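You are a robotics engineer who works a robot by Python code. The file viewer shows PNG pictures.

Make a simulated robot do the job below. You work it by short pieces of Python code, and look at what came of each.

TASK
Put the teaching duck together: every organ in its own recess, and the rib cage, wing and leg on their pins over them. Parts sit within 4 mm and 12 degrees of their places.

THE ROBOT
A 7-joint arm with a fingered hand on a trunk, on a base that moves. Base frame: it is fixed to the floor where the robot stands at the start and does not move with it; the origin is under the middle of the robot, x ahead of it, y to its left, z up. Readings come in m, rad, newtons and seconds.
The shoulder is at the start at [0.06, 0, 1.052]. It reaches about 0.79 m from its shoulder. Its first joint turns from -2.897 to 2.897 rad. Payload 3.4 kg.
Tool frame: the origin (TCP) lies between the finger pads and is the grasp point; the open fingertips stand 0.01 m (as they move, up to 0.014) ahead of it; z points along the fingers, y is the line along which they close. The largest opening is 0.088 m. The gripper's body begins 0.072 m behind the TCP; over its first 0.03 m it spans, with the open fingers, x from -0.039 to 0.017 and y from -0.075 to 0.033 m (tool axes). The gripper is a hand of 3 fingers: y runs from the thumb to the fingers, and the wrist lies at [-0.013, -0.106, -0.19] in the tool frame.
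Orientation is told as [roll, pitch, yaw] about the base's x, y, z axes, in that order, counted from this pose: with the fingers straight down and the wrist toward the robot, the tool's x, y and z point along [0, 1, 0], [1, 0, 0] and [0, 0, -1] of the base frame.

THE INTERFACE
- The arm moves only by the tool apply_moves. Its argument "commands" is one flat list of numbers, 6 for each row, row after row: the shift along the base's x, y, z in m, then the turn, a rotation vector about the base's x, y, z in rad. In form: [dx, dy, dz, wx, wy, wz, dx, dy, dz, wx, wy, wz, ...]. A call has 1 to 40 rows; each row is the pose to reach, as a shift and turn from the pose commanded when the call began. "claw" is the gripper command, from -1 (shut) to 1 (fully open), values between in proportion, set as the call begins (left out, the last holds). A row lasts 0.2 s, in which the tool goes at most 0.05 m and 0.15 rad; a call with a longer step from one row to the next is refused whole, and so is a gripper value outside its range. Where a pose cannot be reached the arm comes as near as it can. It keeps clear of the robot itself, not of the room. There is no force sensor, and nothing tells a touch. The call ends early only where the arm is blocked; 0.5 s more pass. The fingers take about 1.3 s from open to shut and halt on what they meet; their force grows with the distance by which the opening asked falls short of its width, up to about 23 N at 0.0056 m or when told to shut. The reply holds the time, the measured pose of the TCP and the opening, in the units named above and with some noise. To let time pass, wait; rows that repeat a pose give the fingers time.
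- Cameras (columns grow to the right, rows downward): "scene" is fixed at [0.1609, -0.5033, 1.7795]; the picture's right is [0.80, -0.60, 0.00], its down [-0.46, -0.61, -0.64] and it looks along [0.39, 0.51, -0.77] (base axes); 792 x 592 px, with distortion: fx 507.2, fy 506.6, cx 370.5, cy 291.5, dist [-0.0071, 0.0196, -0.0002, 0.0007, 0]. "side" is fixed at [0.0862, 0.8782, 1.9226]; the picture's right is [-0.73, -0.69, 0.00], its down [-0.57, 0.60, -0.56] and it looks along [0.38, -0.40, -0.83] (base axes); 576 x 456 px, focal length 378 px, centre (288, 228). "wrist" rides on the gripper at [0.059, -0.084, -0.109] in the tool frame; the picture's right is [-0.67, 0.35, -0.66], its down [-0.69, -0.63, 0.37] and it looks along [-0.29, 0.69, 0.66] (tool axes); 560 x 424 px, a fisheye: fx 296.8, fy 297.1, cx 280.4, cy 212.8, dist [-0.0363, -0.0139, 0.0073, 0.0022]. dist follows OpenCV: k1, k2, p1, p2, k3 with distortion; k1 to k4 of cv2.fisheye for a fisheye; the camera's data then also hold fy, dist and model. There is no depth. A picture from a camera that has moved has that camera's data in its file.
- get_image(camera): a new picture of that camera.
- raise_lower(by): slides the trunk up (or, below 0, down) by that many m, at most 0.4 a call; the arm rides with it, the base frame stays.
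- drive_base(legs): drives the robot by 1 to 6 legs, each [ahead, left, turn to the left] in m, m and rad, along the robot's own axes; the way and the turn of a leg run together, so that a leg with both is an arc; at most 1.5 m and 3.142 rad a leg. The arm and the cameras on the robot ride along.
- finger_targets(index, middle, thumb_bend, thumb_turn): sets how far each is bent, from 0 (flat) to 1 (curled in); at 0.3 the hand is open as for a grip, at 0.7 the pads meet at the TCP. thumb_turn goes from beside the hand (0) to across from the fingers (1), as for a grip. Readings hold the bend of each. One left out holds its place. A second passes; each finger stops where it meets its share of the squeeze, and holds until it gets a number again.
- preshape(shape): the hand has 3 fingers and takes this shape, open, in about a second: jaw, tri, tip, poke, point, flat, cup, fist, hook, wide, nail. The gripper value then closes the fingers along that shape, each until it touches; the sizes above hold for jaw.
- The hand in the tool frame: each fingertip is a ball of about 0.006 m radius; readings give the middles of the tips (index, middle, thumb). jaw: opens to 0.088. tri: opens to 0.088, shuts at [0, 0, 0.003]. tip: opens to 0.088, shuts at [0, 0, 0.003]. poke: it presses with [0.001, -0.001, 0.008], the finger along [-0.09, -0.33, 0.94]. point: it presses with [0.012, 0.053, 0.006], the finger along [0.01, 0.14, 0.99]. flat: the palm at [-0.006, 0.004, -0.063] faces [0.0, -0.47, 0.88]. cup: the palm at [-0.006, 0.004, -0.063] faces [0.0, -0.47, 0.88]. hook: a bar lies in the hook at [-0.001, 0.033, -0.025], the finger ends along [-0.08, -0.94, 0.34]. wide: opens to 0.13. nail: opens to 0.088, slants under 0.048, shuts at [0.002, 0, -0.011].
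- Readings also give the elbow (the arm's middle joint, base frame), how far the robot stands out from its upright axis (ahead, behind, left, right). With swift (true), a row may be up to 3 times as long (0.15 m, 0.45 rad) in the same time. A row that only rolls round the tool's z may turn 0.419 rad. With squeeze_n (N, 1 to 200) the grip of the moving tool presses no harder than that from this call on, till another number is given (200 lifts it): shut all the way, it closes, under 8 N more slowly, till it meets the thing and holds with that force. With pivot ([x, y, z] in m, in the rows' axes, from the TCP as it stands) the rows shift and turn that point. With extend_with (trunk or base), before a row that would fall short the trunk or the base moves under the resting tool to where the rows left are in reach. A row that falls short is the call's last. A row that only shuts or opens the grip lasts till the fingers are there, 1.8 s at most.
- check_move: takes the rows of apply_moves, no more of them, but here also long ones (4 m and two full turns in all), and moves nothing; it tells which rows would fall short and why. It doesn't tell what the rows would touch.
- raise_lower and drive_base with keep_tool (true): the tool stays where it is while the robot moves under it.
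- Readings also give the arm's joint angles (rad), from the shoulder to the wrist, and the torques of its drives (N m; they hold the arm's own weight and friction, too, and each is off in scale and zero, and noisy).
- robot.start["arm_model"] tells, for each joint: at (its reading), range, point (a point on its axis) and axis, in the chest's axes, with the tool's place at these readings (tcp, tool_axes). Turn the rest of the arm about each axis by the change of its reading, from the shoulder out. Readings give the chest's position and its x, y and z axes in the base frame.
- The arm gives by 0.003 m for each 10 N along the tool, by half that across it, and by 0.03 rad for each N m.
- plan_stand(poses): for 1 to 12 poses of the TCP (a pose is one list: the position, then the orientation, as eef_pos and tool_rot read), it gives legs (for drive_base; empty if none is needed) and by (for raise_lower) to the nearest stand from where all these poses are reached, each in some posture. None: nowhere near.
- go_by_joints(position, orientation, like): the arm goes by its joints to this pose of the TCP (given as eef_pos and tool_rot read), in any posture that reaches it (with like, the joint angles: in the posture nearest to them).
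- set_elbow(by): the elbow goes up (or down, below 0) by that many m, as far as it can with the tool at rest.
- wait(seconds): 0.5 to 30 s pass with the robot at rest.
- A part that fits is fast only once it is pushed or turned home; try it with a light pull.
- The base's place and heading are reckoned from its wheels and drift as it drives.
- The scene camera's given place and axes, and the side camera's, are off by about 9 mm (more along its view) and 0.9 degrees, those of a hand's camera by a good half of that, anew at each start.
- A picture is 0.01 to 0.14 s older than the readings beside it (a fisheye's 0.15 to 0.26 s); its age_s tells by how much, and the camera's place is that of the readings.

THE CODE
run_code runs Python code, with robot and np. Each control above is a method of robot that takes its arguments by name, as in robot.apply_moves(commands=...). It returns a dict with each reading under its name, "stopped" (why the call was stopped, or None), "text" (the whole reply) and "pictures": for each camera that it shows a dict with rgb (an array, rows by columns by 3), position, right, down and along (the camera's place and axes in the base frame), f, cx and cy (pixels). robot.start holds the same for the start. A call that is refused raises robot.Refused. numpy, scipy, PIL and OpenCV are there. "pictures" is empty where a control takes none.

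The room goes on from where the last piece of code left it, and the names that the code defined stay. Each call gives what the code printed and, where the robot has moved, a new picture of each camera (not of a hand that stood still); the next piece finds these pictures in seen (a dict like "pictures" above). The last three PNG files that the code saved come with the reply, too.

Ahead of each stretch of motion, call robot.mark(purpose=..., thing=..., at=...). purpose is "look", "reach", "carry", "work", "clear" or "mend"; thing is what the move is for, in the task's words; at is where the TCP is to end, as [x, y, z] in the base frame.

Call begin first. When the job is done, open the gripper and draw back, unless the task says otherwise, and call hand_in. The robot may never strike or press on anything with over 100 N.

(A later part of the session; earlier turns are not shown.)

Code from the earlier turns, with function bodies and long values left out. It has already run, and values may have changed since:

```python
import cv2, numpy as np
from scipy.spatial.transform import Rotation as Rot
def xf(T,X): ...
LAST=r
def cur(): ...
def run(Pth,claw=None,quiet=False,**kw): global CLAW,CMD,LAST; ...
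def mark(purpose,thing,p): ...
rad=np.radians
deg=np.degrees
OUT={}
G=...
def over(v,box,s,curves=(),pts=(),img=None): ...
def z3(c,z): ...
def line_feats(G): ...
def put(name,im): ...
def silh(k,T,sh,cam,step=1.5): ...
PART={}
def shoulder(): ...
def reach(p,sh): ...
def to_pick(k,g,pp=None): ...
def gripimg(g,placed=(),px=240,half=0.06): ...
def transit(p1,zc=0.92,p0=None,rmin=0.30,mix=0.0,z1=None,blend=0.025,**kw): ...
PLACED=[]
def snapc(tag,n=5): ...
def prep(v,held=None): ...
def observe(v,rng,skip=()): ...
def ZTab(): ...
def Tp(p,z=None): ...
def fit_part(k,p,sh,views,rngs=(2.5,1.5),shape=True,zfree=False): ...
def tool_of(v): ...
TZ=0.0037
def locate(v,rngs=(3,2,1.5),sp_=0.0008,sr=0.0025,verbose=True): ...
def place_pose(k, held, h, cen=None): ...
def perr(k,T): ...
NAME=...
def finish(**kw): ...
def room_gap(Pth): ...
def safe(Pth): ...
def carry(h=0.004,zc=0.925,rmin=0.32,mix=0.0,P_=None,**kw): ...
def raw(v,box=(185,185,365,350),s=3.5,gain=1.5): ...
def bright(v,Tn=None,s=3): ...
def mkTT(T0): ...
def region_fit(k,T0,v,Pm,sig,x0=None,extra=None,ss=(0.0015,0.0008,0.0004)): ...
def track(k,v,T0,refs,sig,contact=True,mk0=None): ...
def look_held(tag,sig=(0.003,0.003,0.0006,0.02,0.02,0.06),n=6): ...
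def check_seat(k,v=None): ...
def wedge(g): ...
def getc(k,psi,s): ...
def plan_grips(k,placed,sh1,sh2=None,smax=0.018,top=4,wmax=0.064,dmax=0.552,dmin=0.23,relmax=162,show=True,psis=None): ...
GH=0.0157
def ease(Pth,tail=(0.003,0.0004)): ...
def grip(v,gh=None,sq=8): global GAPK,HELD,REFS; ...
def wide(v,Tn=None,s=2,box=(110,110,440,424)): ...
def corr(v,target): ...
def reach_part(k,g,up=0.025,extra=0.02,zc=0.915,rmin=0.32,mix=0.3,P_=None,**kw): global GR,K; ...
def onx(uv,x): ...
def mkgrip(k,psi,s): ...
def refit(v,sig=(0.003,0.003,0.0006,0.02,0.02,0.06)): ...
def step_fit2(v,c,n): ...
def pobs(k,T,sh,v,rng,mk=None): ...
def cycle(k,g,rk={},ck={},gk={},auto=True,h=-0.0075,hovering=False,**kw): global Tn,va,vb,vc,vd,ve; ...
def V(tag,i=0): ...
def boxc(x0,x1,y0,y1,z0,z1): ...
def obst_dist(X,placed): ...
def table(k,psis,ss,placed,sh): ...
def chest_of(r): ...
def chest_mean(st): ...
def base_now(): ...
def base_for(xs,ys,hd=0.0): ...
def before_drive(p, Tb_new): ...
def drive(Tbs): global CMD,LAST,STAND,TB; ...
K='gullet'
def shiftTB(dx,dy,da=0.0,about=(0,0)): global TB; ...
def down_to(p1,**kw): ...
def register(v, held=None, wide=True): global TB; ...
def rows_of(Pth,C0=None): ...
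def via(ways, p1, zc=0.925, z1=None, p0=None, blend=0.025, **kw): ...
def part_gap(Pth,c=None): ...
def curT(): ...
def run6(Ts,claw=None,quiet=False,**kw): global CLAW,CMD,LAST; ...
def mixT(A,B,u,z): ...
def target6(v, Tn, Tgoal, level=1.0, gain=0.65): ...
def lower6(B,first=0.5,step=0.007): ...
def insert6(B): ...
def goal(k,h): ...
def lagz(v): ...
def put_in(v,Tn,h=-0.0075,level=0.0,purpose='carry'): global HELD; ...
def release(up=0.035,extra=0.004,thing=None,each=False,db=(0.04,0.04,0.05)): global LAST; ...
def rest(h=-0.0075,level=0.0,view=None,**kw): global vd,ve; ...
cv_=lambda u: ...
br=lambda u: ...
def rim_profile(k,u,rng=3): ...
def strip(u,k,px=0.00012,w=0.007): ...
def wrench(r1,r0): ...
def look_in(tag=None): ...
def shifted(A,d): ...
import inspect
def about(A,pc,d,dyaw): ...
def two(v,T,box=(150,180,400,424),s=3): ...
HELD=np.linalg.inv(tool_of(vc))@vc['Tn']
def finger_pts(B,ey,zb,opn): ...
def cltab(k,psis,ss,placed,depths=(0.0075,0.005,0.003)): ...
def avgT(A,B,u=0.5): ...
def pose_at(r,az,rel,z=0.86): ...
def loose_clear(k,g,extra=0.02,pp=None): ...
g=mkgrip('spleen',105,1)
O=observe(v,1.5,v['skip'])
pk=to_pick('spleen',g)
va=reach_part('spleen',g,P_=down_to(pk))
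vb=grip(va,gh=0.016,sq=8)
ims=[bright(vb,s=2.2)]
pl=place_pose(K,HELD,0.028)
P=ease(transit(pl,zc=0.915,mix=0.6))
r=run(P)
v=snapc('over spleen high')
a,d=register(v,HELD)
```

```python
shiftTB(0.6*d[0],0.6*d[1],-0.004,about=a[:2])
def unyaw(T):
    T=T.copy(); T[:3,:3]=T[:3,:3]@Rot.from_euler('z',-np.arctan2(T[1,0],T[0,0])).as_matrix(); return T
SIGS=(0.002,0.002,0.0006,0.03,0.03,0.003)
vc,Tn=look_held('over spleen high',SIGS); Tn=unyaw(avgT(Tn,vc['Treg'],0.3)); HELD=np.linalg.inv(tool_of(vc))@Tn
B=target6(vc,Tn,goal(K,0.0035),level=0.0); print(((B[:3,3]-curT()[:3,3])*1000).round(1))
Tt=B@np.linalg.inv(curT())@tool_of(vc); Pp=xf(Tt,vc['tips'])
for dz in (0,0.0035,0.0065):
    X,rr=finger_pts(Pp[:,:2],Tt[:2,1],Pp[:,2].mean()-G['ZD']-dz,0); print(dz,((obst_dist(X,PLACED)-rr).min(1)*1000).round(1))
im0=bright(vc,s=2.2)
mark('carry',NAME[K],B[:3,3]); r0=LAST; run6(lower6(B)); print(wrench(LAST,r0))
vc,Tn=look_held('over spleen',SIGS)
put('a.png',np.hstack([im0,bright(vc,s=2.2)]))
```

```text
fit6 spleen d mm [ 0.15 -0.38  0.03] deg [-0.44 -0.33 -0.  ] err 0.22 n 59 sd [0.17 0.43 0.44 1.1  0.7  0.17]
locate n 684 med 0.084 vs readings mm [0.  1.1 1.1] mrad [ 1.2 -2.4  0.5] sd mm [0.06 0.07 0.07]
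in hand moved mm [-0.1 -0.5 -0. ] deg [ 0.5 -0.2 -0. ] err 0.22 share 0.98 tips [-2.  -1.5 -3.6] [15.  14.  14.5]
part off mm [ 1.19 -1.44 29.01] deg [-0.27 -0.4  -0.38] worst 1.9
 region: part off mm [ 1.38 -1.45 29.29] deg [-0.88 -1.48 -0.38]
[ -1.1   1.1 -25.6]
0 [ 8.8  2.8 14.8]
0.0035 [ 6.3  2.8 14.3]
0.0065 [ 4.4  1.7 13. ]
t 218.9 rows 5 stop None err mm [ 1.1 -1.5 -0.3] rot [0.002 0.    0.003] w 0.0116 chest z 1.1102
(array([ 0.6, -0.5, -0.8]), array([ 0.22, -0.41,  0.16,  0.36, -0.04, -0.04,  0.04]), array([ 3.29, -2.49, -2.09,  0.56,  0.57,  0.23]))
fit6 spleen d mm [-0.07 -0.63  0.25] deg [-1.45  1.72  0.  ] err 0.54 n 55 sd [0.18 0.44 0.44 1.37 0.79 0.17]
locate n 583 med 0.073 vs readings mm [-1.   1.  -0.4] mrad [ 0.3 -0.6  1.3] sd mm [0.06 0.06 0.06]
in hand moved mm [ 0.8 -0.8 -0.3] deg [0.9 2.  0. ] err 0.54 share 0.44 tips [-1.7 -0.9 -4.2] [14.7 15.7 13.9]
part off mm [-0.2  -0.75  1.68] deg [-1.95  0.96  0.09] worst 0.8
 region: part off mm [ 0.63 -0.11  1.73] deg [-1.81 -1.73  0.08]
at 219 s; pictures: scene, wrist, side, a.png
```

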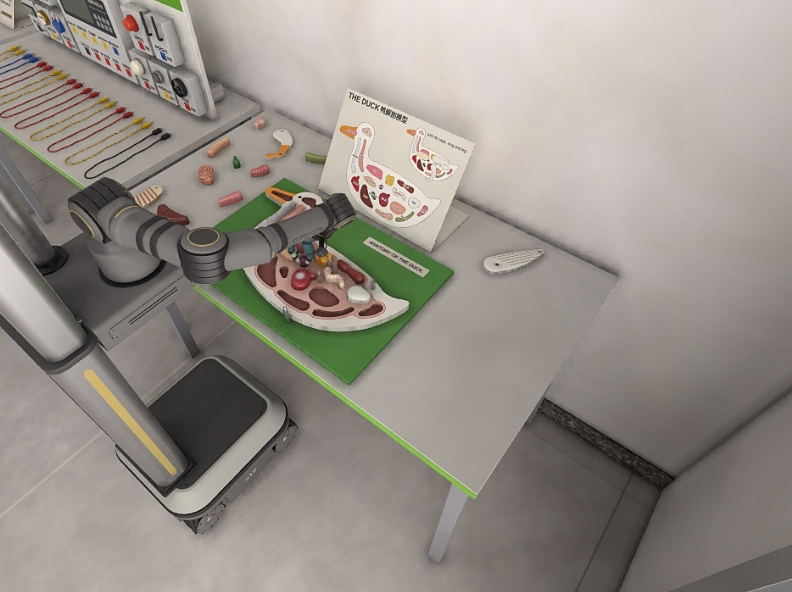

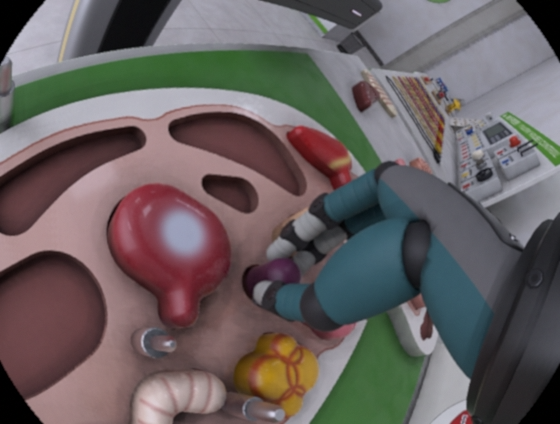

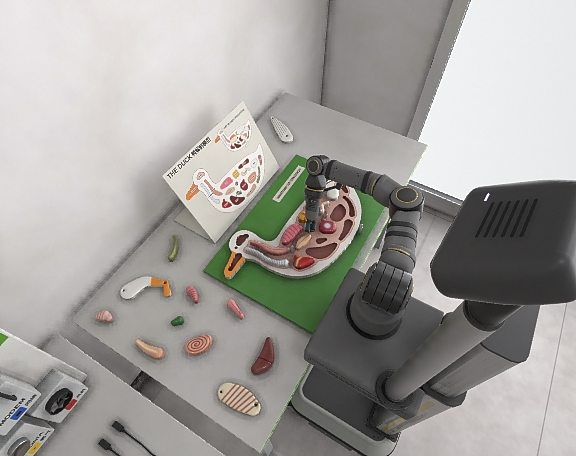

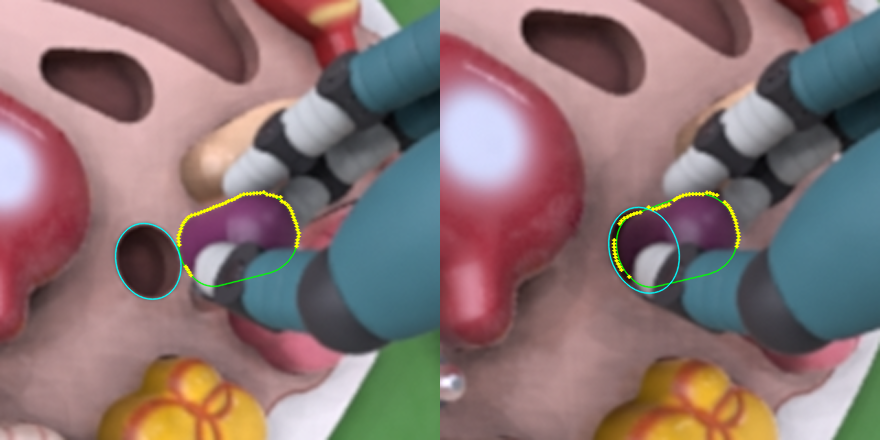

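```python
Tn=unyaw(tool_of(vc)@HELD); print(*perr(K,Tn)); r0=LAST
vd=put_in(vc,Tn,-0.0045,level=0.0); print(wrench(LAST,r0),LAST['fingertips'])
put('a.png',np.hstack([raw(vd,(200,200,340,340),4),over(vd,(200,200,340,340),4,[(z3(OUT[K],G['ZD']),(0,255,255),True),(silh(K,vd['Tr'],PART[K]['sh'],vd['cam'])[0],(0,255,0),True)],img=np.clip(vd['img']*1.5,0,255).astype(np.uint8))]))
```

```text
part off mm [0.34 0.27 1.42] deg [-0.5  -0.76 -0.  ]
t 219.8 rows 4 stop None err mm [-0.1 -0.6  0. ] rot [0.001 0.002 0.003] w 0.0116 chest z 1.1102
locate n 555 med 0.092 vs readings mm [-0.1  0.2  1.1] mrad [ 0.8 -0.9  0.6] sd mm [0.06 0.06 0.06]
if rigid: part off mm [-0.25  0.02 -2.86] deg [-0.48 -0.71 -0.02]
seen: part off mm [ 0.06  0.13 -3.13] deg [-0.52 -1.01 -0.03] err 0.43
share on the rigid outline 0.83
(array([-0.3, -0. ,  1.2]), array([ 0.11,  0.27, -0.11, -0.2 ,  0.03,  0.03, -0.04]), array([-0.87,  0.93,  1.88, -0.29, -0.14, -0.06])) [[0.0044, 0.0115, 0.0032], [-0.0092, 0.0116, 0.0026], [-0.0003, -0.0124, 0.0035]]
at 220 s; pictures: scene, wrist, side, a.png
```

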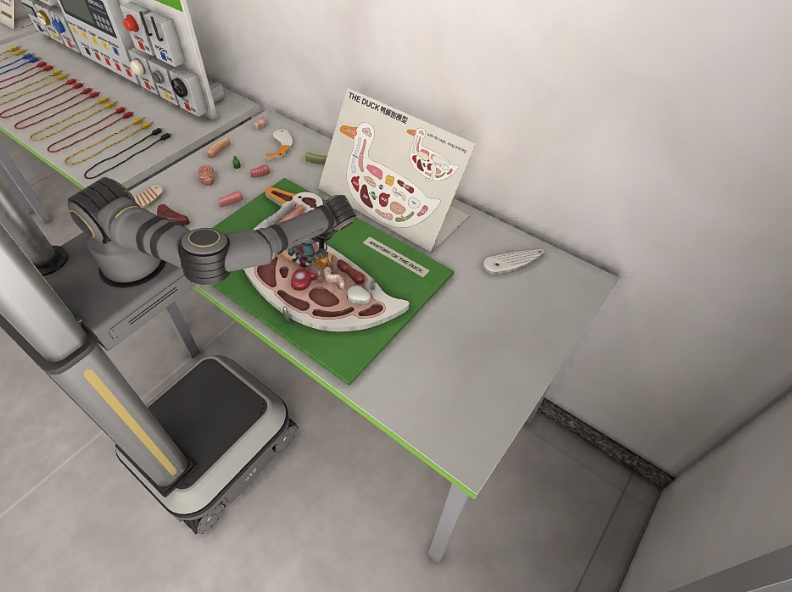

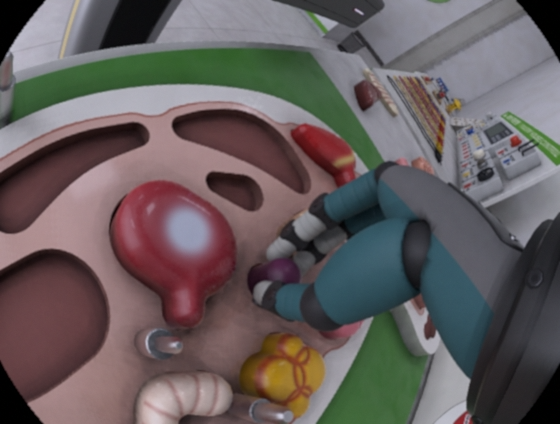

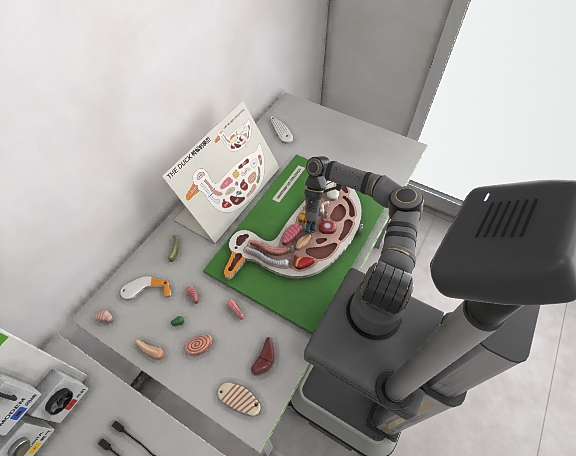

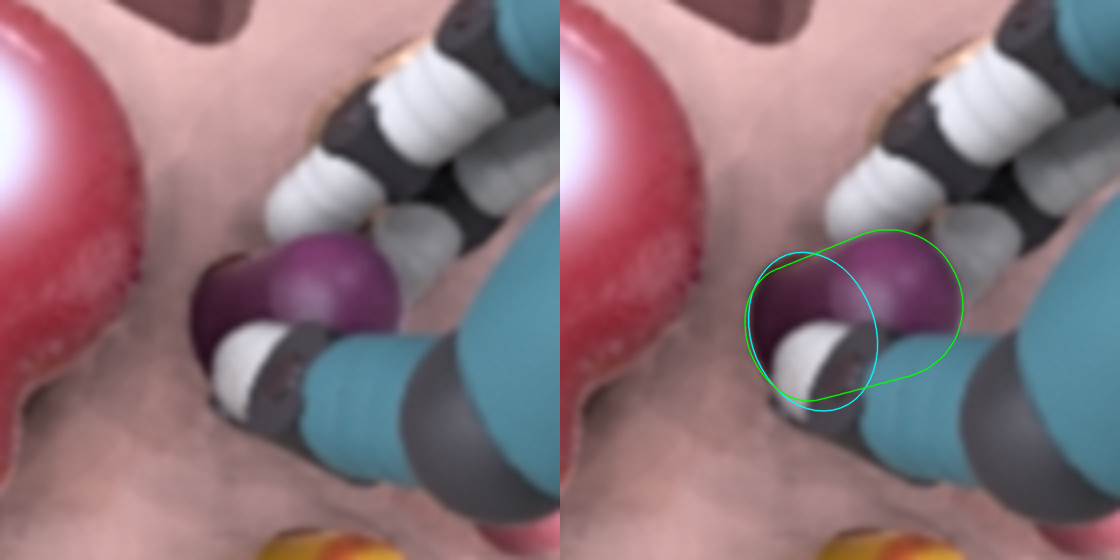

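```python
A=curT(); r0=LAST; mark('carry',NAME[K],shifted(A,[0,0,-0.0025])[:3,3]); run6([shifted(A,[0,0,-0.002]),shifted(A,[0,0,-0.0025])]); print(wrench(LAST,r0),LAST['fingertips'])
ve,im=finish(each=True,db=(0.025,0.015,0.05),up=0.04)
put('a.png',im)
```

```text
t 220.3 rows 2 stop None err mm [-1.5 -1.1 -0.4] rot [0.002 0.    0.003] w 0.0116 chest z 1.1102
(array([-0. ,  0.1, -0.1]), array([ 0.05, -0.03,  0.06,  0.06, -0.01, -0.  , -0.  ]), array([ 0.43, -0.23, -0.27,  0.08,  0.09,  0.03])) [[0.0044, 0.0115, 0.0032], [-0.0092, 0.0116, 0.0026], [-0.0003, -0.0124, 0.0035]]
opened [ 0.0012  0.0015 -0.0066]
t 222.5 rows 5 stop None err mm [-0.4  0.1 -0.5] rot [0.002 0.    0.003] w 0.018 chest z 1.1104
SEAT spleen part off mm [ 0.6  -0.15 -8.68] deg [0.19 0.26 0.02] err 0.29
at 223 s; pictures: scene, wrist, side, a.png
```

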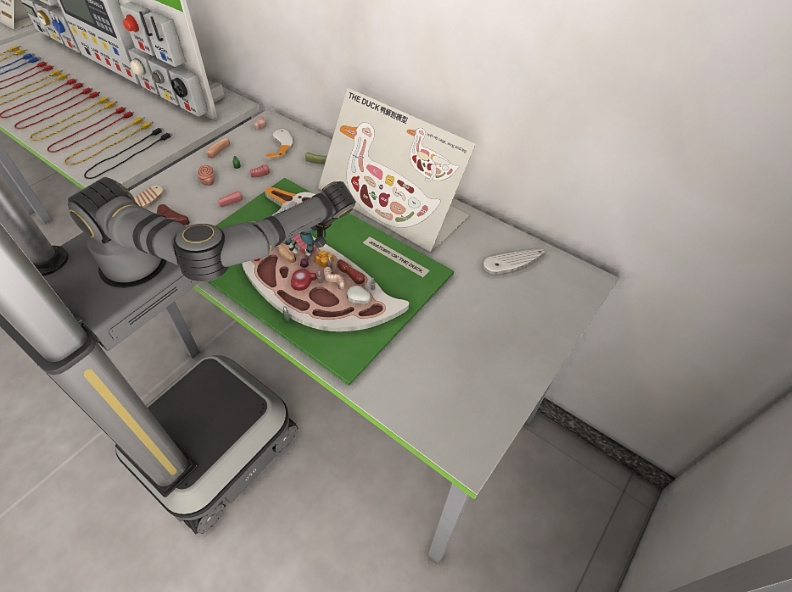

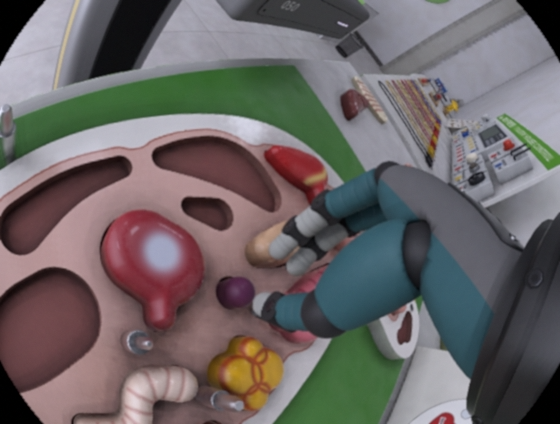

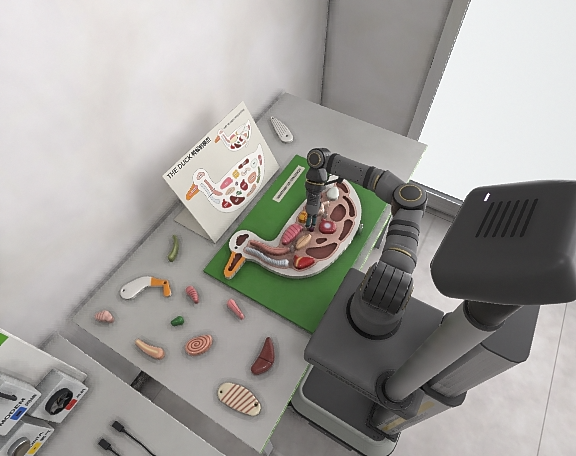

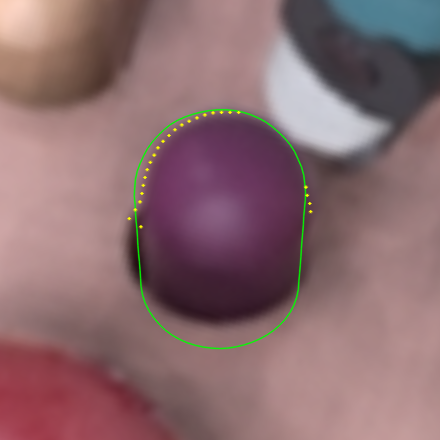

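```python
PREF=0
def arc(p0,p1,rmin=0.30,mix=0.0):
    sh=shoulder(); out=[]; pr=[]
    for p in (p0,p1):
        d,rel,az=reach(p,sh); ey=np.array([np.cos(p[3]),np.sin(p[3])]); ex=np.array([-ey[1],ey[0]])
        pr.append([np.linalg.norm(p[:2]-0.106*ey-0.013*ex-sh[:2]),az,rel])
    q7=LAST['joint angles'][6]
    if abs(pr[0][2])>2.3 and pr[0][2]*q7>0: pr[0][2]-=2*np.pi*np.sign(pr[0][2])
    if abs(pr[1][2])>2.7 and pr[1][2]*PREF<0: pr[1][2]+=2*np.pi*PREF
    pr=np.array(pr)
    for u in np.linspace(0,1,41):
        r,az,rel=pr[0]+(pr[1]-pr[0])*u; r+=max(0,rmin-pr[:,0].mean())*4*u*(1-u); yw=az+rel
        ey=np.array([np.cos(yw),np.sin(yw)]); ex=np.array([-ey[1],ey[0]]); xy=sh[:2]+r*np.array([np.cos(az),np.sin(az)])+0.106*ey+0.013*ex
        xy=xy*(1-mix)+mix*(p0[:2]+(p1[:2]-p0[:2])*u); out.append([*xy,0,yw])
    return np.array(out)
g=mkgrip('gall',152,-3); print(wedge(g),loose_clear('gall',g))
va=reach_part('gall',g,mix=0.5)
put('a.png',over(va,(110,110,440,424),2,[(silh(K,Tp(va['x']),va['x'][3:7],va['cam'])[0],(0,255,0),True)]))
```

```text
(np.float64(0.03822283245747224), np.float64(0.004552774418052296)) {'duodenum': 75.8, 'cloaca': 52.8, 'gut': 25.9}
t 227.5 rows 23 stop None err mm [-1.   0.4 -1.1] rot [-0.005 -0.002  0.002] w 0.0391 q [-0.295, 1.082, 0.513, 1.307, -1.421, 0.906, 1.84] chest z 1.1089
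locate n 72 med 0.049 vs readings mm [-0.6  0.   0.2] mrad [-0.4  0.3 -0.8] sd mm [0.68 0.82 0.65]
seen gall shift mm [0.5 0.6] deg 0.4 err 0.17 n 111 [ 1.5 18.1  8.5  8.4]
at 227 s; pictures: scene, wrist, side, a.png
```

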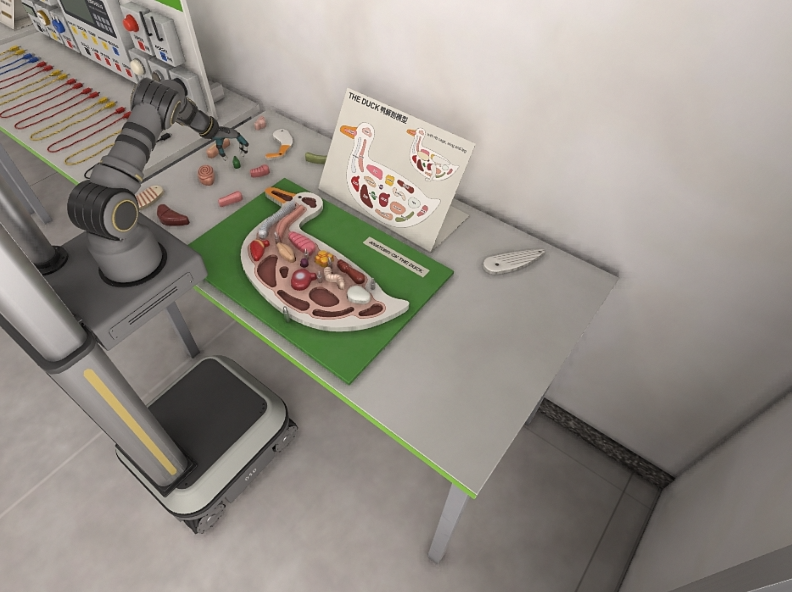

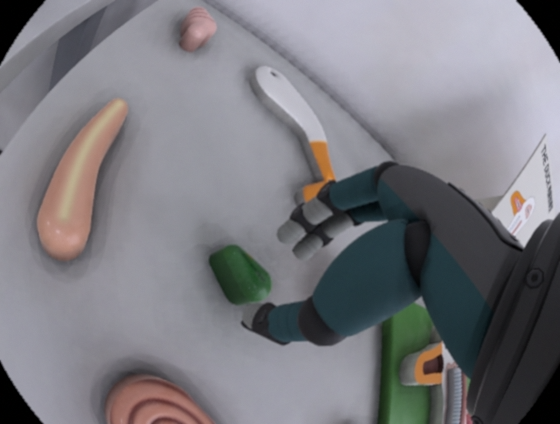

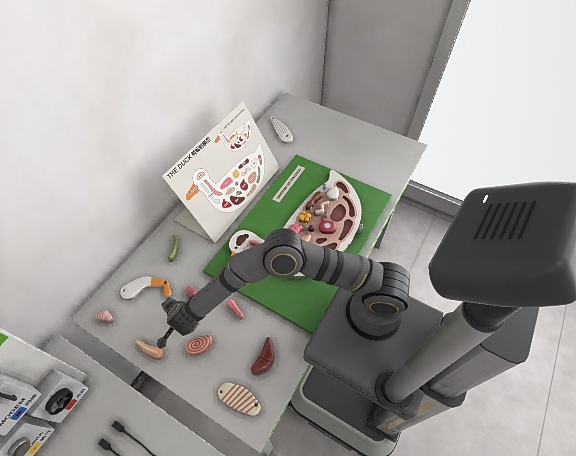

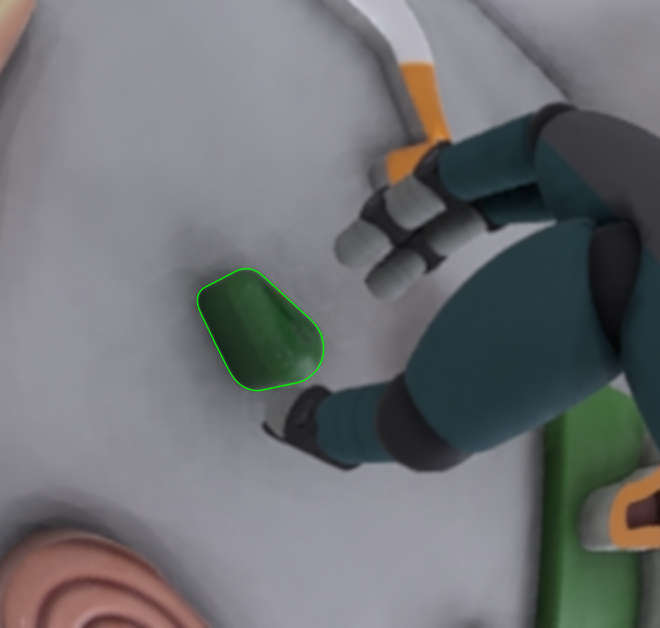

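```python
vb=grip(va,sq=8); ims=[bright(vb,s=2.2)]
try:
    assert vb['e']<0.45 and LAST['width']>g['w']-0.009
    PREF=-1
    vc,Tn=carry(h=0.005,mix=0.3); ims.append(bright(vc,s=2.2)); ims.append(raw(vc,(165,170,365,370),2.2))
finally: put('a.png',np.hstack(ims))
```

```text
t 230.3 rows 1 stop None err mm [ 1.   1.2 -1.6] rot [-0.005 -0.002 -0.004] w 0.0156 q [-0.319, 1.152, 0.482, 1.255, -1.442, 0.88, 1.862] chest z 1.1089
[[0.0042, 0.0142, 0.0028], [-0.0094, 0.014, 0.0031], [-0.0001, -0.015, 0.0025]]
locate n 14 med 0.161 vs readings mm [ 0.   0.3 -0.6] mrad [ 1.  -0.3 -0.1] sd mm [0.87 0.84 0.67]
fit6 gall d mm [ 1.53  1.35 -0.12] deg [-0.01 -0.14  1.09] err 0.40 n 101 sd [0.15 0.14 0.19 0.22 0.22 0.61]
tips gap, height [-0.9 -0.  -2.7] [14.1 13.9 14.4] share 0.75
t 237.2 rows 33 stop None err mm [-0.1 -2.  -0.2] rot [0.    0.001 0.   ] w 0.015 q [0.346, 0.833, -0.309, 1.663, 0.161, 1.328, 2.93] chest z 1.1083
[[0.005, 0.0143, 0.0042], [-0.0089, 0.0135, 0.0035], [-0.0001, -0.015, 0.0025]]
fit6 gall d mm [-0.25 -0.53 -0.4 ] deg [ 0.37 -0.21  0.85] err 0.35 n 72 sd [0.25 0.33 0.42 0.76 0.83 0.78]
locate n 377 med 0.076 vs readings mm [ 0.7  1.8 -0.5] mrad [ 2.1 -2.5  0.9] sd mm [0.14 0.13 0.15]
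in hand moved mm [ 0.5 -0.   0.4] deg [-0.  -0.4 -0.9] err 0.35 share 0.58 tips [-0.8 -0.5 -2.7] [13.1 13.8 14.8]
part off mm [ 0.87 -0.31  4.21] deg [ 0.26 -0.24  0.96] worst 1.0
 region: part off mm [1.46 0.43 4.36] deg [-0.11 -0.29  1.31]
at 237 s; pictures: scene, wrist, side, a.png
```

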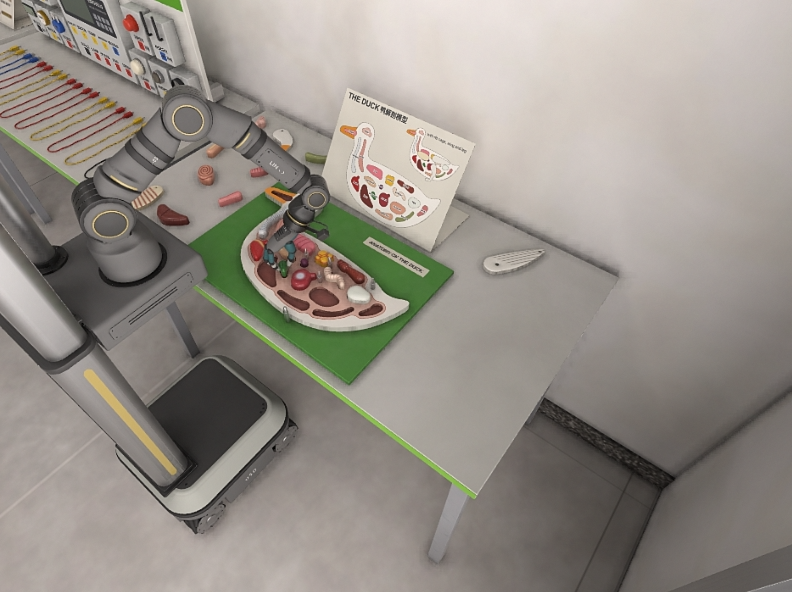

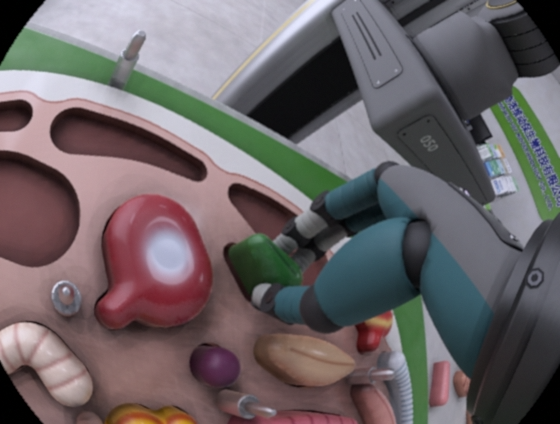

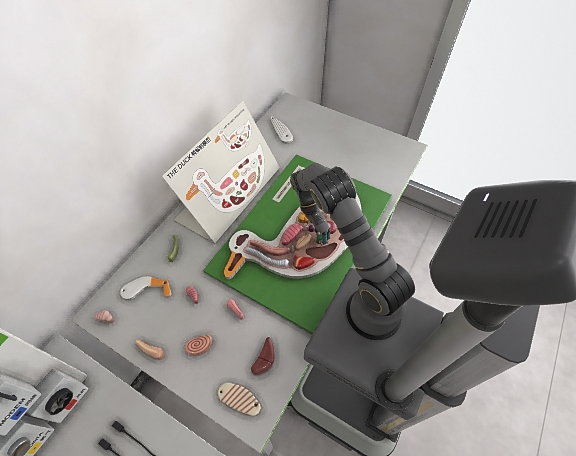

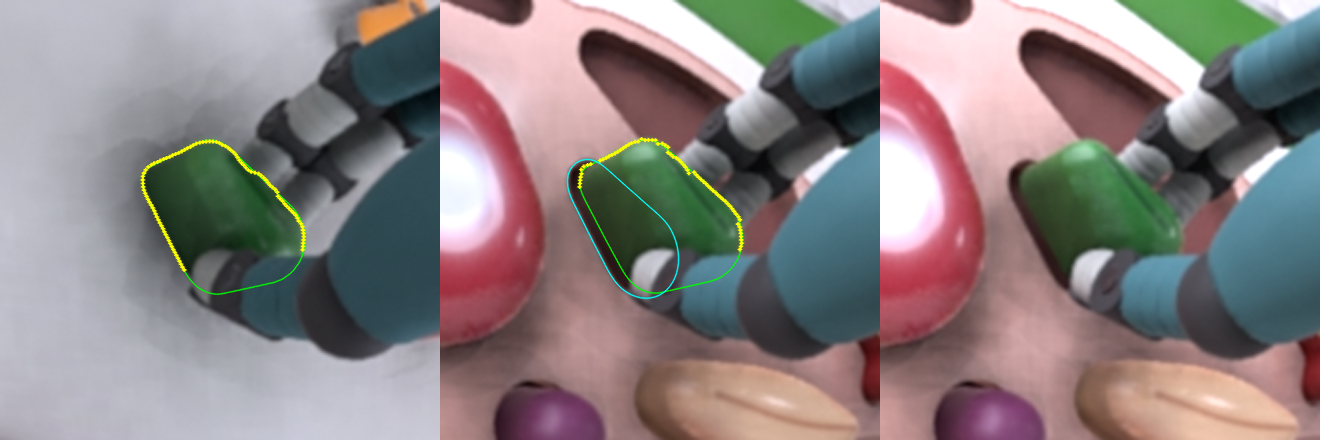

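```python
vc['Tn']=avgT(vc['Tn'],vc['Treg'],0.5)
rest(h=-0.007,each=True,db=(0.04,0.04,0.04))
```

```text
t 238.4 rows 5 stop None err mm [-0.4 -1.9 -0.1] rot [ 0.001 -0.     0.002] w 0.015 chest z 1.108
locate n 358 med 0.080 vs readings mm [0.6 1.2 0.8] mrad [-0.2 -1.2  2.3] sd mm [0.12 0.11 0.14]
if rigid: part off mm [-0.52 -0.12 -6.08] deg [-0.02 -0.25  0.13]
seen: part off mm [-1.25  0.01 -7.07] deg [ 0.08 -0.19  0.59] err 0.26
share on the rigid outline 0.95
opened [ 0.0033  0.0051 -0.0044]
t 240.6 rows 5 stop None err mm [-0.9 -0.6  1. ] rot [ 0.001 -0.     0.002] w 0.0223 chest z 1.108
SEAT gall part off mm [-0.39 -0.31 -7.43] deg [-0.36  0.28 -0.15] err 0.33
at 241 s; pictures: scene, wrist, side, a.png
```

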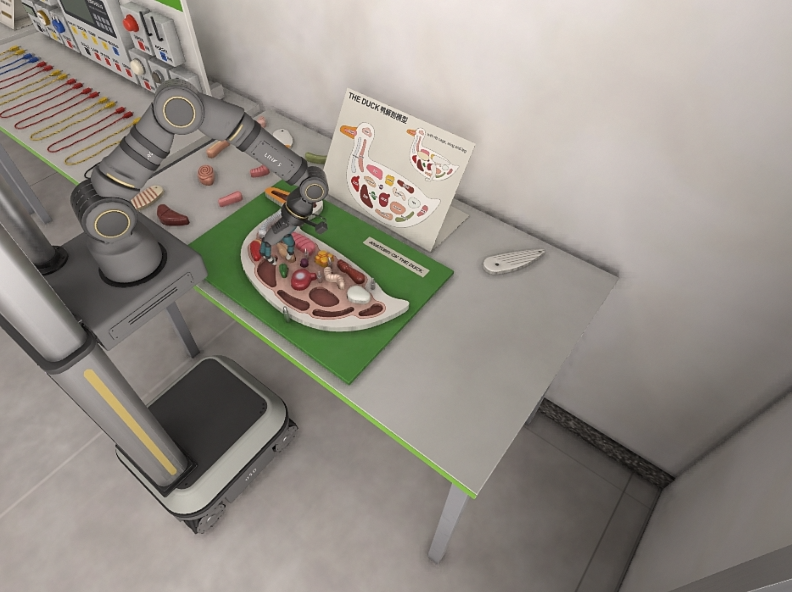

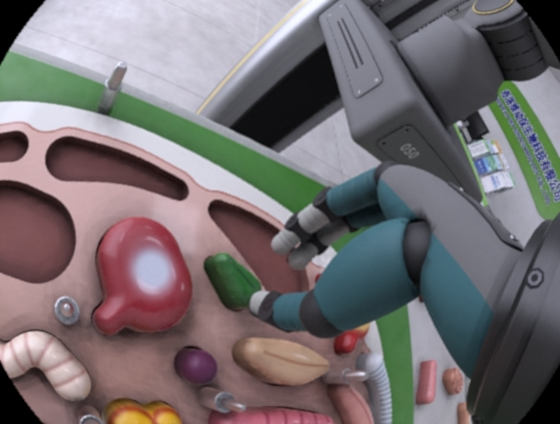

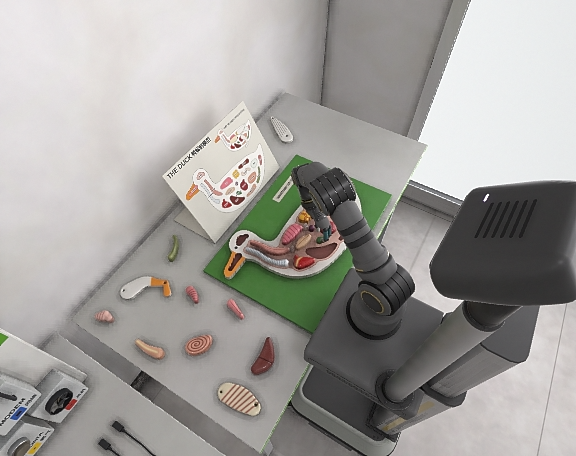

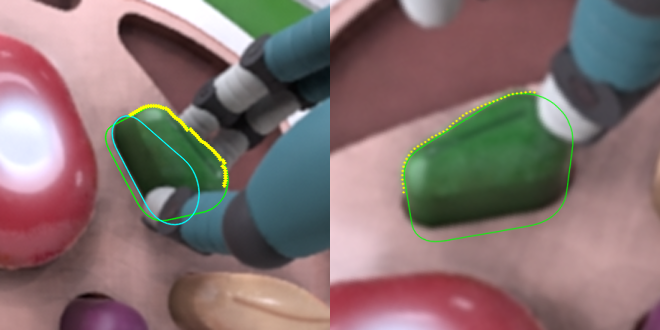

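```python
PREF=0
ims=[]
for k in ('cloaca','tongue'):
    sel=plan_grips(k,PLACED,shoulder(),top=4,relmax=181); ims.append(np.hstack([gripimg(g,PLACED,300) for g in sel]+[np.zeros((300,300,3),np.uint8)]*(4-len(sel))))
    print([loose_clear(k,g) for g in sel])
cltab('cloaca',[-30,-25,-20,-15],[-9,-5,-1,3,7],PLACED,depths=(0.0075,))
put('a.png',np.vstack(ims))
```

```text
cloaca cost 7.7 psi -25 s 3 w 57.9 fx 0.09 tq 1.4 stab -159 dev [ 22. -22.   5.] clear [27.4 38.2 31. ] reach [0.475 0.465] rel [-50.  40.]
  cloaca cost 32.3 psi 20 s -3 w 35.7 fx -0.19 tq -22.0 stab -99 dev [ 39.  -7. -28.] clear [ 6.6 21.  38.4] reach [0.458 0.549] rel [ 6. 87.]
  cloaca cost 59.0 psi -60 s 11 w 26.8 fx 0.91 tq 15.8 stab 33 dev [ 22. -22.  42.] clear [37.3 42.3  0.8] reach [0.541 0.452] rel [-87.  -4.]
  cloaca cost 81.5 psi -70 s -3 w 31.7 fx 0.24 tq 38.0 stab -76 dev [-29. -48.  47.] clear [42.5 41.   7.5] reach [0.545 0.44 ] rel [-98. -15.]
[{'tongue': 83.0}, {'tongue': 69.3}, {}, {'tongue': 110.4}]
  tongue cost 2.6 psi 0 s -17 w 21.1 fx 0.03 tq -1.5 stab -42 dev [ 17. -16.   1.] clear [41.5 30.4 25.3] reach [0.374 0.367] rel [60.  3.]
  tongue cost 3.4 psi 10 s 11 w 14.7 fx 0.15 tq -0.2 stab 9 dev [-1.  2.  8.] clear [68.  55.7 49.1] reach [0.366 0.368] rel [69. 11.]
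  tongue cost 5.5 psi 20 s -17 w 22.0 fx 0.03 tq 6.1 stab -78 dev [ -6. -19.  14.] clear [46.4 35.2 16.4] reach [0.409 0.381] rel [81. 28.]
  tongue cost 7.4 psi 10 s -3 w 17.7 fx 0.24 tq -0.1 stab 8 dev [ 2.  5. 11.] clear [55.7 44.1 35.1] reach [0.379 0.37 ] rel [70. 13.]
[{'cloaca': 64.4, 'gut': 66.4}, {'cloaca': 98.7, 'gut': 54.5}, {'cloaca': 78.6, 'gut': 58.6}, {'cloaca': 84.9, 'gut': 57.1}]
cloaca -30 -9 w 42.9 fx -4.21 tq 25.3 dy 23.1 [37.3 39.8 35.4]
cloaca -30 -5 w 53.4 fx -1.37 tq 12.4 dy 9.5 [35.  40.7 33.3]
cloaca -30 -1 w 56.8 fx -0.43 tq 9.5 dy 4.6 [32.1 39.8 30.4]
cloaca -30 3 w 57.3 fx 0.18 tq 10.3 dy 1.1 [28.7 38.3 26.7]
cloaca -30 7 w 55.3 fx 0.85 tq 14.5 dy -2.2 [24.6 36.2 22.4]
cloaca -25 -9 w 42.3 fx -5.69 tq 21.4 dy 19.4 [35.7 40.  36. ]
cloaca -25 -5 w 53.3 fx -1.39 tq -3.9 dy 7.7 [33.  40.3 35.1]
cloaca -25 -1 w 57.0 fx -0.55 tq -1.0 dy 3.4 [29.7 38.9 32.9]
cloaca -25 3 w 57.9 fx 0.09 tq 1.4 dy 0.0 [26.  36.9 29.8]
cloaca -25 7 w 56.3 fx 0.75 tq 4.3 dy -3.4 [21.6 34.4 26. ]
cloaca -20 -9 w 41.5 fx -3.71 tq -20.6 dy 12.7 [33.8 40.7 35.6]
cloaca -20 -5 w 51.9 fx -1.64 tq -21.1 dy 6.1 [30.7 39.5 35.9]
cloaca -20 -1 w 56.3 fx -0.65 tq -11.9 dy 2.3 [27.1 37.6 34.7]
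cloaca -20 3 w 57.6 fx 0.01 tq -7.8 dy -1.0 [23.1 35.2 32.4]
cloaca -20 7 w 56.4 fx 0.62 tq -6.7 dy -4.6 [18.3 32.3 29.2]
cloaca -15 -9 w 39.9 fx -2.63 tq -22.0 dy 9.9 [31.6 40.2 35.5]
cloaca -15 -5 w 49.0 fx -1.98 tq -38.5 dy 4.8 [28.1 38.4 35.8]
cloaca -15 -1 w 54.6 fx -0.88 tq -24.6 dy 1.2 [24.4 36.  35.8]
cloaca -15 3 w 56.5 fx -0.12 tq -17.9 dy -2.1 [20.1 33.2 34.3]
cloaca -15 7 w 55.6 fx 0.56 tq -15.4 dy -5.9 [14.9 29.9 31.9]
at 241 s; pictures: a.png
```

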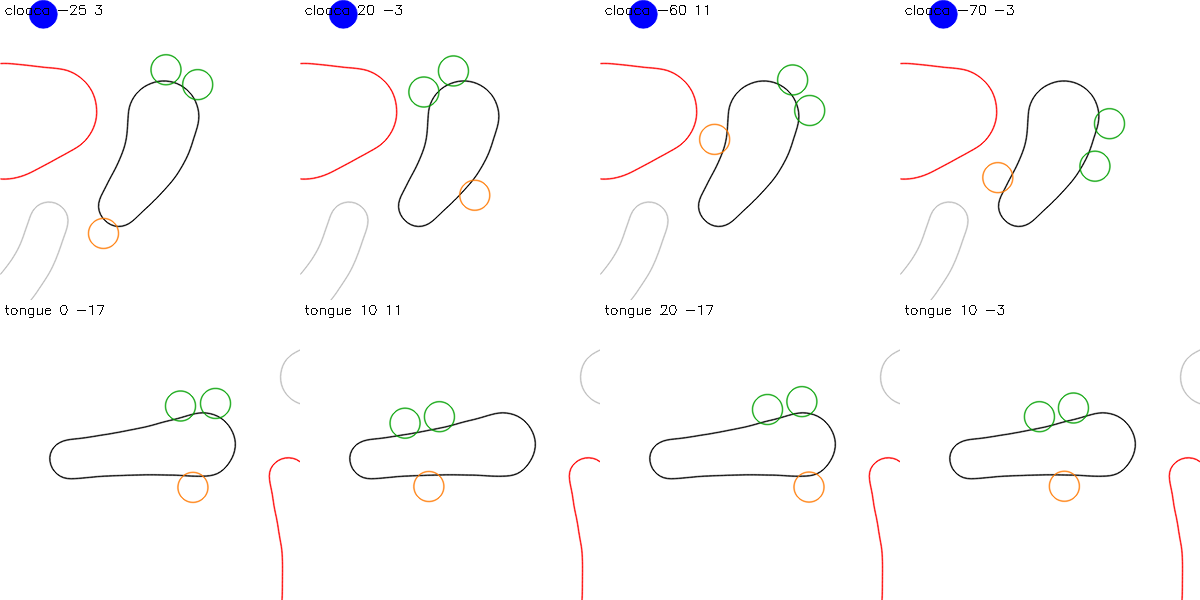

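```python
shB=np.array([0.08,0.29,1.11])
sel=plan_grips('cloaca',PLACED,shB,top=6,relmax=181,psis=list(range(-140,-74,5))+list(range(40,105,5)))
cltab('cloaca',[-125,-120,-115,-110,-105],[-9,-5,-1,3,7,11],PLACED,depths=(0.0075,0.004))
put('a.png',np.hstack([gripimg(g,PLACED,300) for g in sel]))
```

```text
cloaca cost 9.5 psi -120 s 13 w 26.1 fx 0.07 tq -6.3 stab -78 dev [14.  3. -5.] clear [42.3 41.7  0.1] reach [0.451 0.47 ] rel [-145.  -52.]
  cloaca cost 13.6 psi -85 s 7 w 24.2 fx -0.01 tq 6.6 stab 1 dev [ -3. -24.  14.] clear [42.7 41.7 -2.3] reach [0.395 0.442] rel [-115.   -9.]
  cloaca cost 15.1 psi -140 s 7 w 30.2 fx -0.01 tq -15.5 stab -87 dev [ 26.   9. -18.] clear [41.5 39.9  4.2] reach [0.467 0.497] rel [-162.  -74.]
  cloaca cost 16.0 psi -105 s -9 w 19.2 fx -0.20 tq 7.0 stab 4 dev [-15. -28.  11.] clear [41.4 38.6 -0.4] reach [0.416 0.44 ] rel [-135.  -32.]
  cloaca cost 18.9 psi -125 s -15 w 16.6 fx -0.30 tq -1.6 stab 10 dev [ -7. -11.  -8.] clear [39.4 38.2 -1.4] reach [0.439 0.457] rel [-152.  -55.]
  cloaca cost 26.8 psi -85 s -7 w 24.2 fx -0.05 tq 21.4 stab -43 dev [-24. -44.  33.] clear [41.7 40.   4.2] reach [0.386 0.433] rel [-117.   -7.]
cloaca -125 -9 w 18.7 fx -0.36 tq -4.0 dy 1.8 [38.4 36.3 -1.7] [38.4 36.4  0.6]
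cloaca -125 -5 w 20.2 fx -0.44 tq -7.6 dy 1.1 [38.9 36.5 -2.2] [39.  36.6  0.1]
cloaca -125 -1 w 22.3 fx -0.59 tq -11.8 dy 0.2 [39.4 37.  -2.6] [39.4 37.1 -0.1]
cloaca -125 3 w 24.7 fx -0.56 tq -14.3 dy -0.8 [39.7 38.  -2.4] [39.7 38.   0. ]
cloaca -125 7 w 26.4 fx -0.28 tq -13.0 dy -2.0 [39.8 38.7 -1.2] [39.9 38.8  1. ]
cloaca -125 11 w 26.9 fx 0.02 tq -9.2 dy -3.0 [40.  39.1  1. ] [40.1 39.2  3. ]
cloaca -120 -9 w 18.5 fx -0.31 tq -1.4 dy 2.8 [38.6 36.4 -1.5] [38.7 36.4  0.8]
cloaca -120 -5 w 19.8 fx -0.36 tq -3.9 dy 2.0 [39.1 36.7 -2.1] [39.2 36.7  0.2]
cloaca -120 -1 w 21.5 fx -0.51 tq -8.0 dy 1.0 [39.5 37.4 -2.6] [39.6 37.5 -0.2]
cloaca -120 3 w 23.6 fx -0.50 tq -11.0 dy -0.1 [39.8 38.3 -2.8] [39.8 38.4 -0.3]
cloaca -120 7 w 25.3 fx -0.34 tq -11.5 dy -1.2 [39.9 38.9 -2.2] [39.9 39.   0.2]
cloaca -120 11 w 26.1 fx -0.08 tq -7.9 dy -2.1 [40.1 39.3 -0.6] [40.2 39.4  1.6]
cloaca -115 -9 w 18.5 fx -0.27 tq 1.2 dy 3.8 [38.9 36.5 -1. ] [38.9 36.5  1.2]
cloaca -115 -5 w 19.6 fx -0.30 tq -0.7 dy 2.9 [39.3 36.8 -1.9] [39.3 36.9  0.4]
cloaca -115 -1 w 21.0 fx -0.41 tq -4.4 dy 1.8 [39.6 37.8 -2.5] [39.7 37.8 -0.1]
cloaca -115 3 w 22.8 fx -0.43 tq -7.9 dy 0.7 [39.8 38.6 -3. ] [39.9 38.6 -0.5]
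cloaca -115 7 w 24.4 fx -0.36 tq -9.2 dy -0.3 [39.9 39.1 -2.8] [40.  39.1 -0.4]
cloaca -115 11 w 25.5 fx -0.15 tq -6.7 dy -1.2 [40.3 39.5 -1.8] [40.4 39.5  0.5]
cloaca -110 -9 w 18.7 fx -0.23 tq 3.9 dy 4.8 [39.  36.6 -0.4] [39.1 36.6  1.8]
cloaca -110 -5 w 19.7 fx -0.26 tq 2.3 dy 3.8 [39.4 37.1 -1.5] [39.5 37.2  0.8]
cloaca -110 -1 w 20.8 fx -0.32 tq -1.0 dy 2.6 [39.7 38.1 -2.3] [39.8 38.2  0.1]
cloaca -110 3 w 22.3 fx -0.37 tq -4.9 dy 1.5 [39.8 38.8 -2.9] [39.9 38.9 -0.5]
cloaca -110 7 w 23.7 fx -0.36 tq -6.3 dy 0.5 [40.  39.2 -3.1] [40.1 39.3 -0.6]
cloaca -110 11 w 25.0 fx -0.20 tq -5.7 dy -0.2 [40.5 39.6 -2.6] [40.6 39.7 -0.2]
cloaca -105 -9 w 19.2 fx -0.20 tq 7.0 dy 5.8 [39.2 36.6  0.4] [39.3 36.7  2.5]
cloaca -105 -5 w 20.1 fx -0.22 tq 5.2 dy 4.7 [39.6 37.5 -0.9] [39.6 37.5  1.3]
cloaca -105 -1 w 20.9 fx -0.23 tq 2.2 dy 3.4 [39.8 38.4 -1.9] [39.9 38.5  0.4]
cloaca -105 3 w 22.0 fx -0.31 tq -1.8 dy 2.3 [39.9 39.  -2.7] [40.  39.1 -0.3]
cloaca -105 7 w 23.4 fx -0.34 tq -3.2 dy 1.4 [40.2 39.4 -3.2] [40.3 39.5 -0.7]
cloaca -105 11 w 24.5 fx -0.20 tq -4.6 dy 0.6 [40.6 39.7 -3.1] [40.7 39.8 -0.6]
at 241 s; pictures: a.png
```

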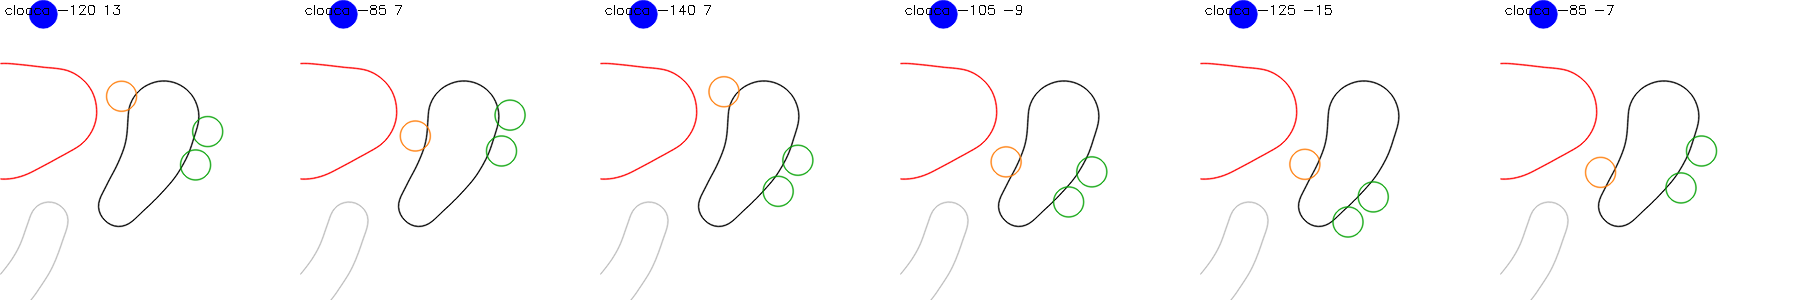

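```python
g=mkgrip('tongue',2,-16); print(wedge(g),deg(g['dev']))
pk=to_pick('tongue',g); pk[2]=ZTab()+GH+TZ+0.025; P=transit(pk,zc=0.92,rmin=0.34,mix=0.3); print(len(P),room_gap(P))
cycle('tongue',g,rk=dict(P_=P),ck=dict(zc=0.895,mix=0.8),gk=dict(sq=10),h=-0.007)
```

```text
(np.float64(0.07749274758125009), np.float64(-0.0008442742707159183)) [ 13.806  -12.8538   3.931 ]
41 (np.float64(0.12884468231836327), np.float64(0.28924450226786647))
Traceback (most recent call last):
  File "code63", line 6, in cycle
    if not hovering: va=reach_part(k,g,**rk)
                        ~~~~~~~~~~^^^^^^^^^^
  File "code54", line 7, in reach_part
    P_=ease(transit(pk,zc=zc,rmin=rmin,mix=mix,**kw) if P_ is None else P_); safe(P_)
                                                                             ~~~~^^^^
  File "code45", line 12, in safe
    t=chk(Pth); assert t.startswith('every row'),t
  File "code10", line 50, in chk
    rows,_=rows_of(Pth); return robot.check_move(commands=rows)['text']
                                ~~~~~~~~~~~~~~~~^^^^^^^^^^^^^^^
Refused: commands must be a list of 6 to 240 entries
at 241 s; pictures: none, as the robot has not moved
```

```python
P=transit(pk,zc=0.92,rmin=0.34,mix=0.3,wmax=0.148,vmax=0.048,vstart=0.02,vend=0.012,acc=0.014); print(len(P),len(ease(P)),np.abs(np.diff(P[:,3])).max())
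cycle('tongue',g,rk=dict(P_=P),ck=dict(zc=0.895,mix=0.8),gk=dict(sq=10),h=-0.007)
```

```text
37 39 0.14476750347789835
t 248.6 rows 39 stop None err mm [ 0.1 -1.4 -0.4] rot [-0.001 -0.001 -0.   ] w 0.0386 q [-0.237, 0.674, -0.161, 1.986, -1.717, -0.653, 0.838] chest z 1.1086
locate n 33 med 0.571 vs readings mm [-0.1  0.9 -0.1] mrad [0.4 0.2 2.7] sd mm [0.83 0.4  0.74]
seen tongue shift mm [0.7 0.4] deg 0.3 err 0.24 n 183 [ 1.7 17.1  6.4 10.1]
t 251.6 rows 1 stop None err mm [-0.5 -0.4  0. ] rot [-0.001  0.    -0.002] w 0.0153 q [-0.216, 0.754, -0.133, 1.958, -1.642, -0.635, 0.75] chest z 1.1086
[[0.005, 0.0119, 0.0044], [-0.0081, 0.0156, 0.0033], [0.0014, -0.0147, 0.0021]]
locate n 35 med 0.288 vs readings mm [-0.1  0.5 -0.2] mrad [0.2 0.3 2.6] sd mm [0.84 0.32 0.73]
fit6 tongue d mm [-0.71 -0.28  0.15] deg [-0.17  0.1  -0.92] err 0.21 n 183 sd [0.09 0.12 0.17 0.19 0.2  0.2 ]
tips gap, height [-2.1 -0.1 -3.4] [13.3 14.4 15.5] share 0.93
t 255.2 rows 16 stop None err mm [-0.6 -0.6 -0.4] rot [ 0.    -0.005 -0.001] w 0.0 q [-0.328, 0.688, -0.428, 2.0, -0.97, -0.3, 1.066] chest z 1.1091
[[0.0048, 0.0024, 0.0031], [-0.0087, 0.001, 0.0025], [-0.0009, -0.0041, 0.0032]]
fit6 tongue d mm [-6.82  5.1   1.52] deg [-3.63 -5.33 -1.93] err 0.54 n 144 sd [0.36 0.35 0.52 0.79 0.56 0.53]
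locate n 74 med 0.081 vs readings mm [-0.1  0.5  0.7] mrad [-0.4  0.1  2. ] sd mm [0.41 0.33 0.3 ]
in hand moved mm [ 4.4 -5.2 -1.6] deg [-5.1 -3.9  1.9] err 0.54 share 0.39 tips [ -5.9  -4.8 -13. ] [10.9 10.7 10.9]
part off mm [-5.97  5.12  5.3 ] deg [-3.68 -5.45 -1.82] worst 7.0
 region: part off mm [-6.25  5.16  4.27] deg [-3.38 -5.21 -3.04]
STOPPED at check: hover
at 256 s; pictures: scene, wrist, side, a.png
```

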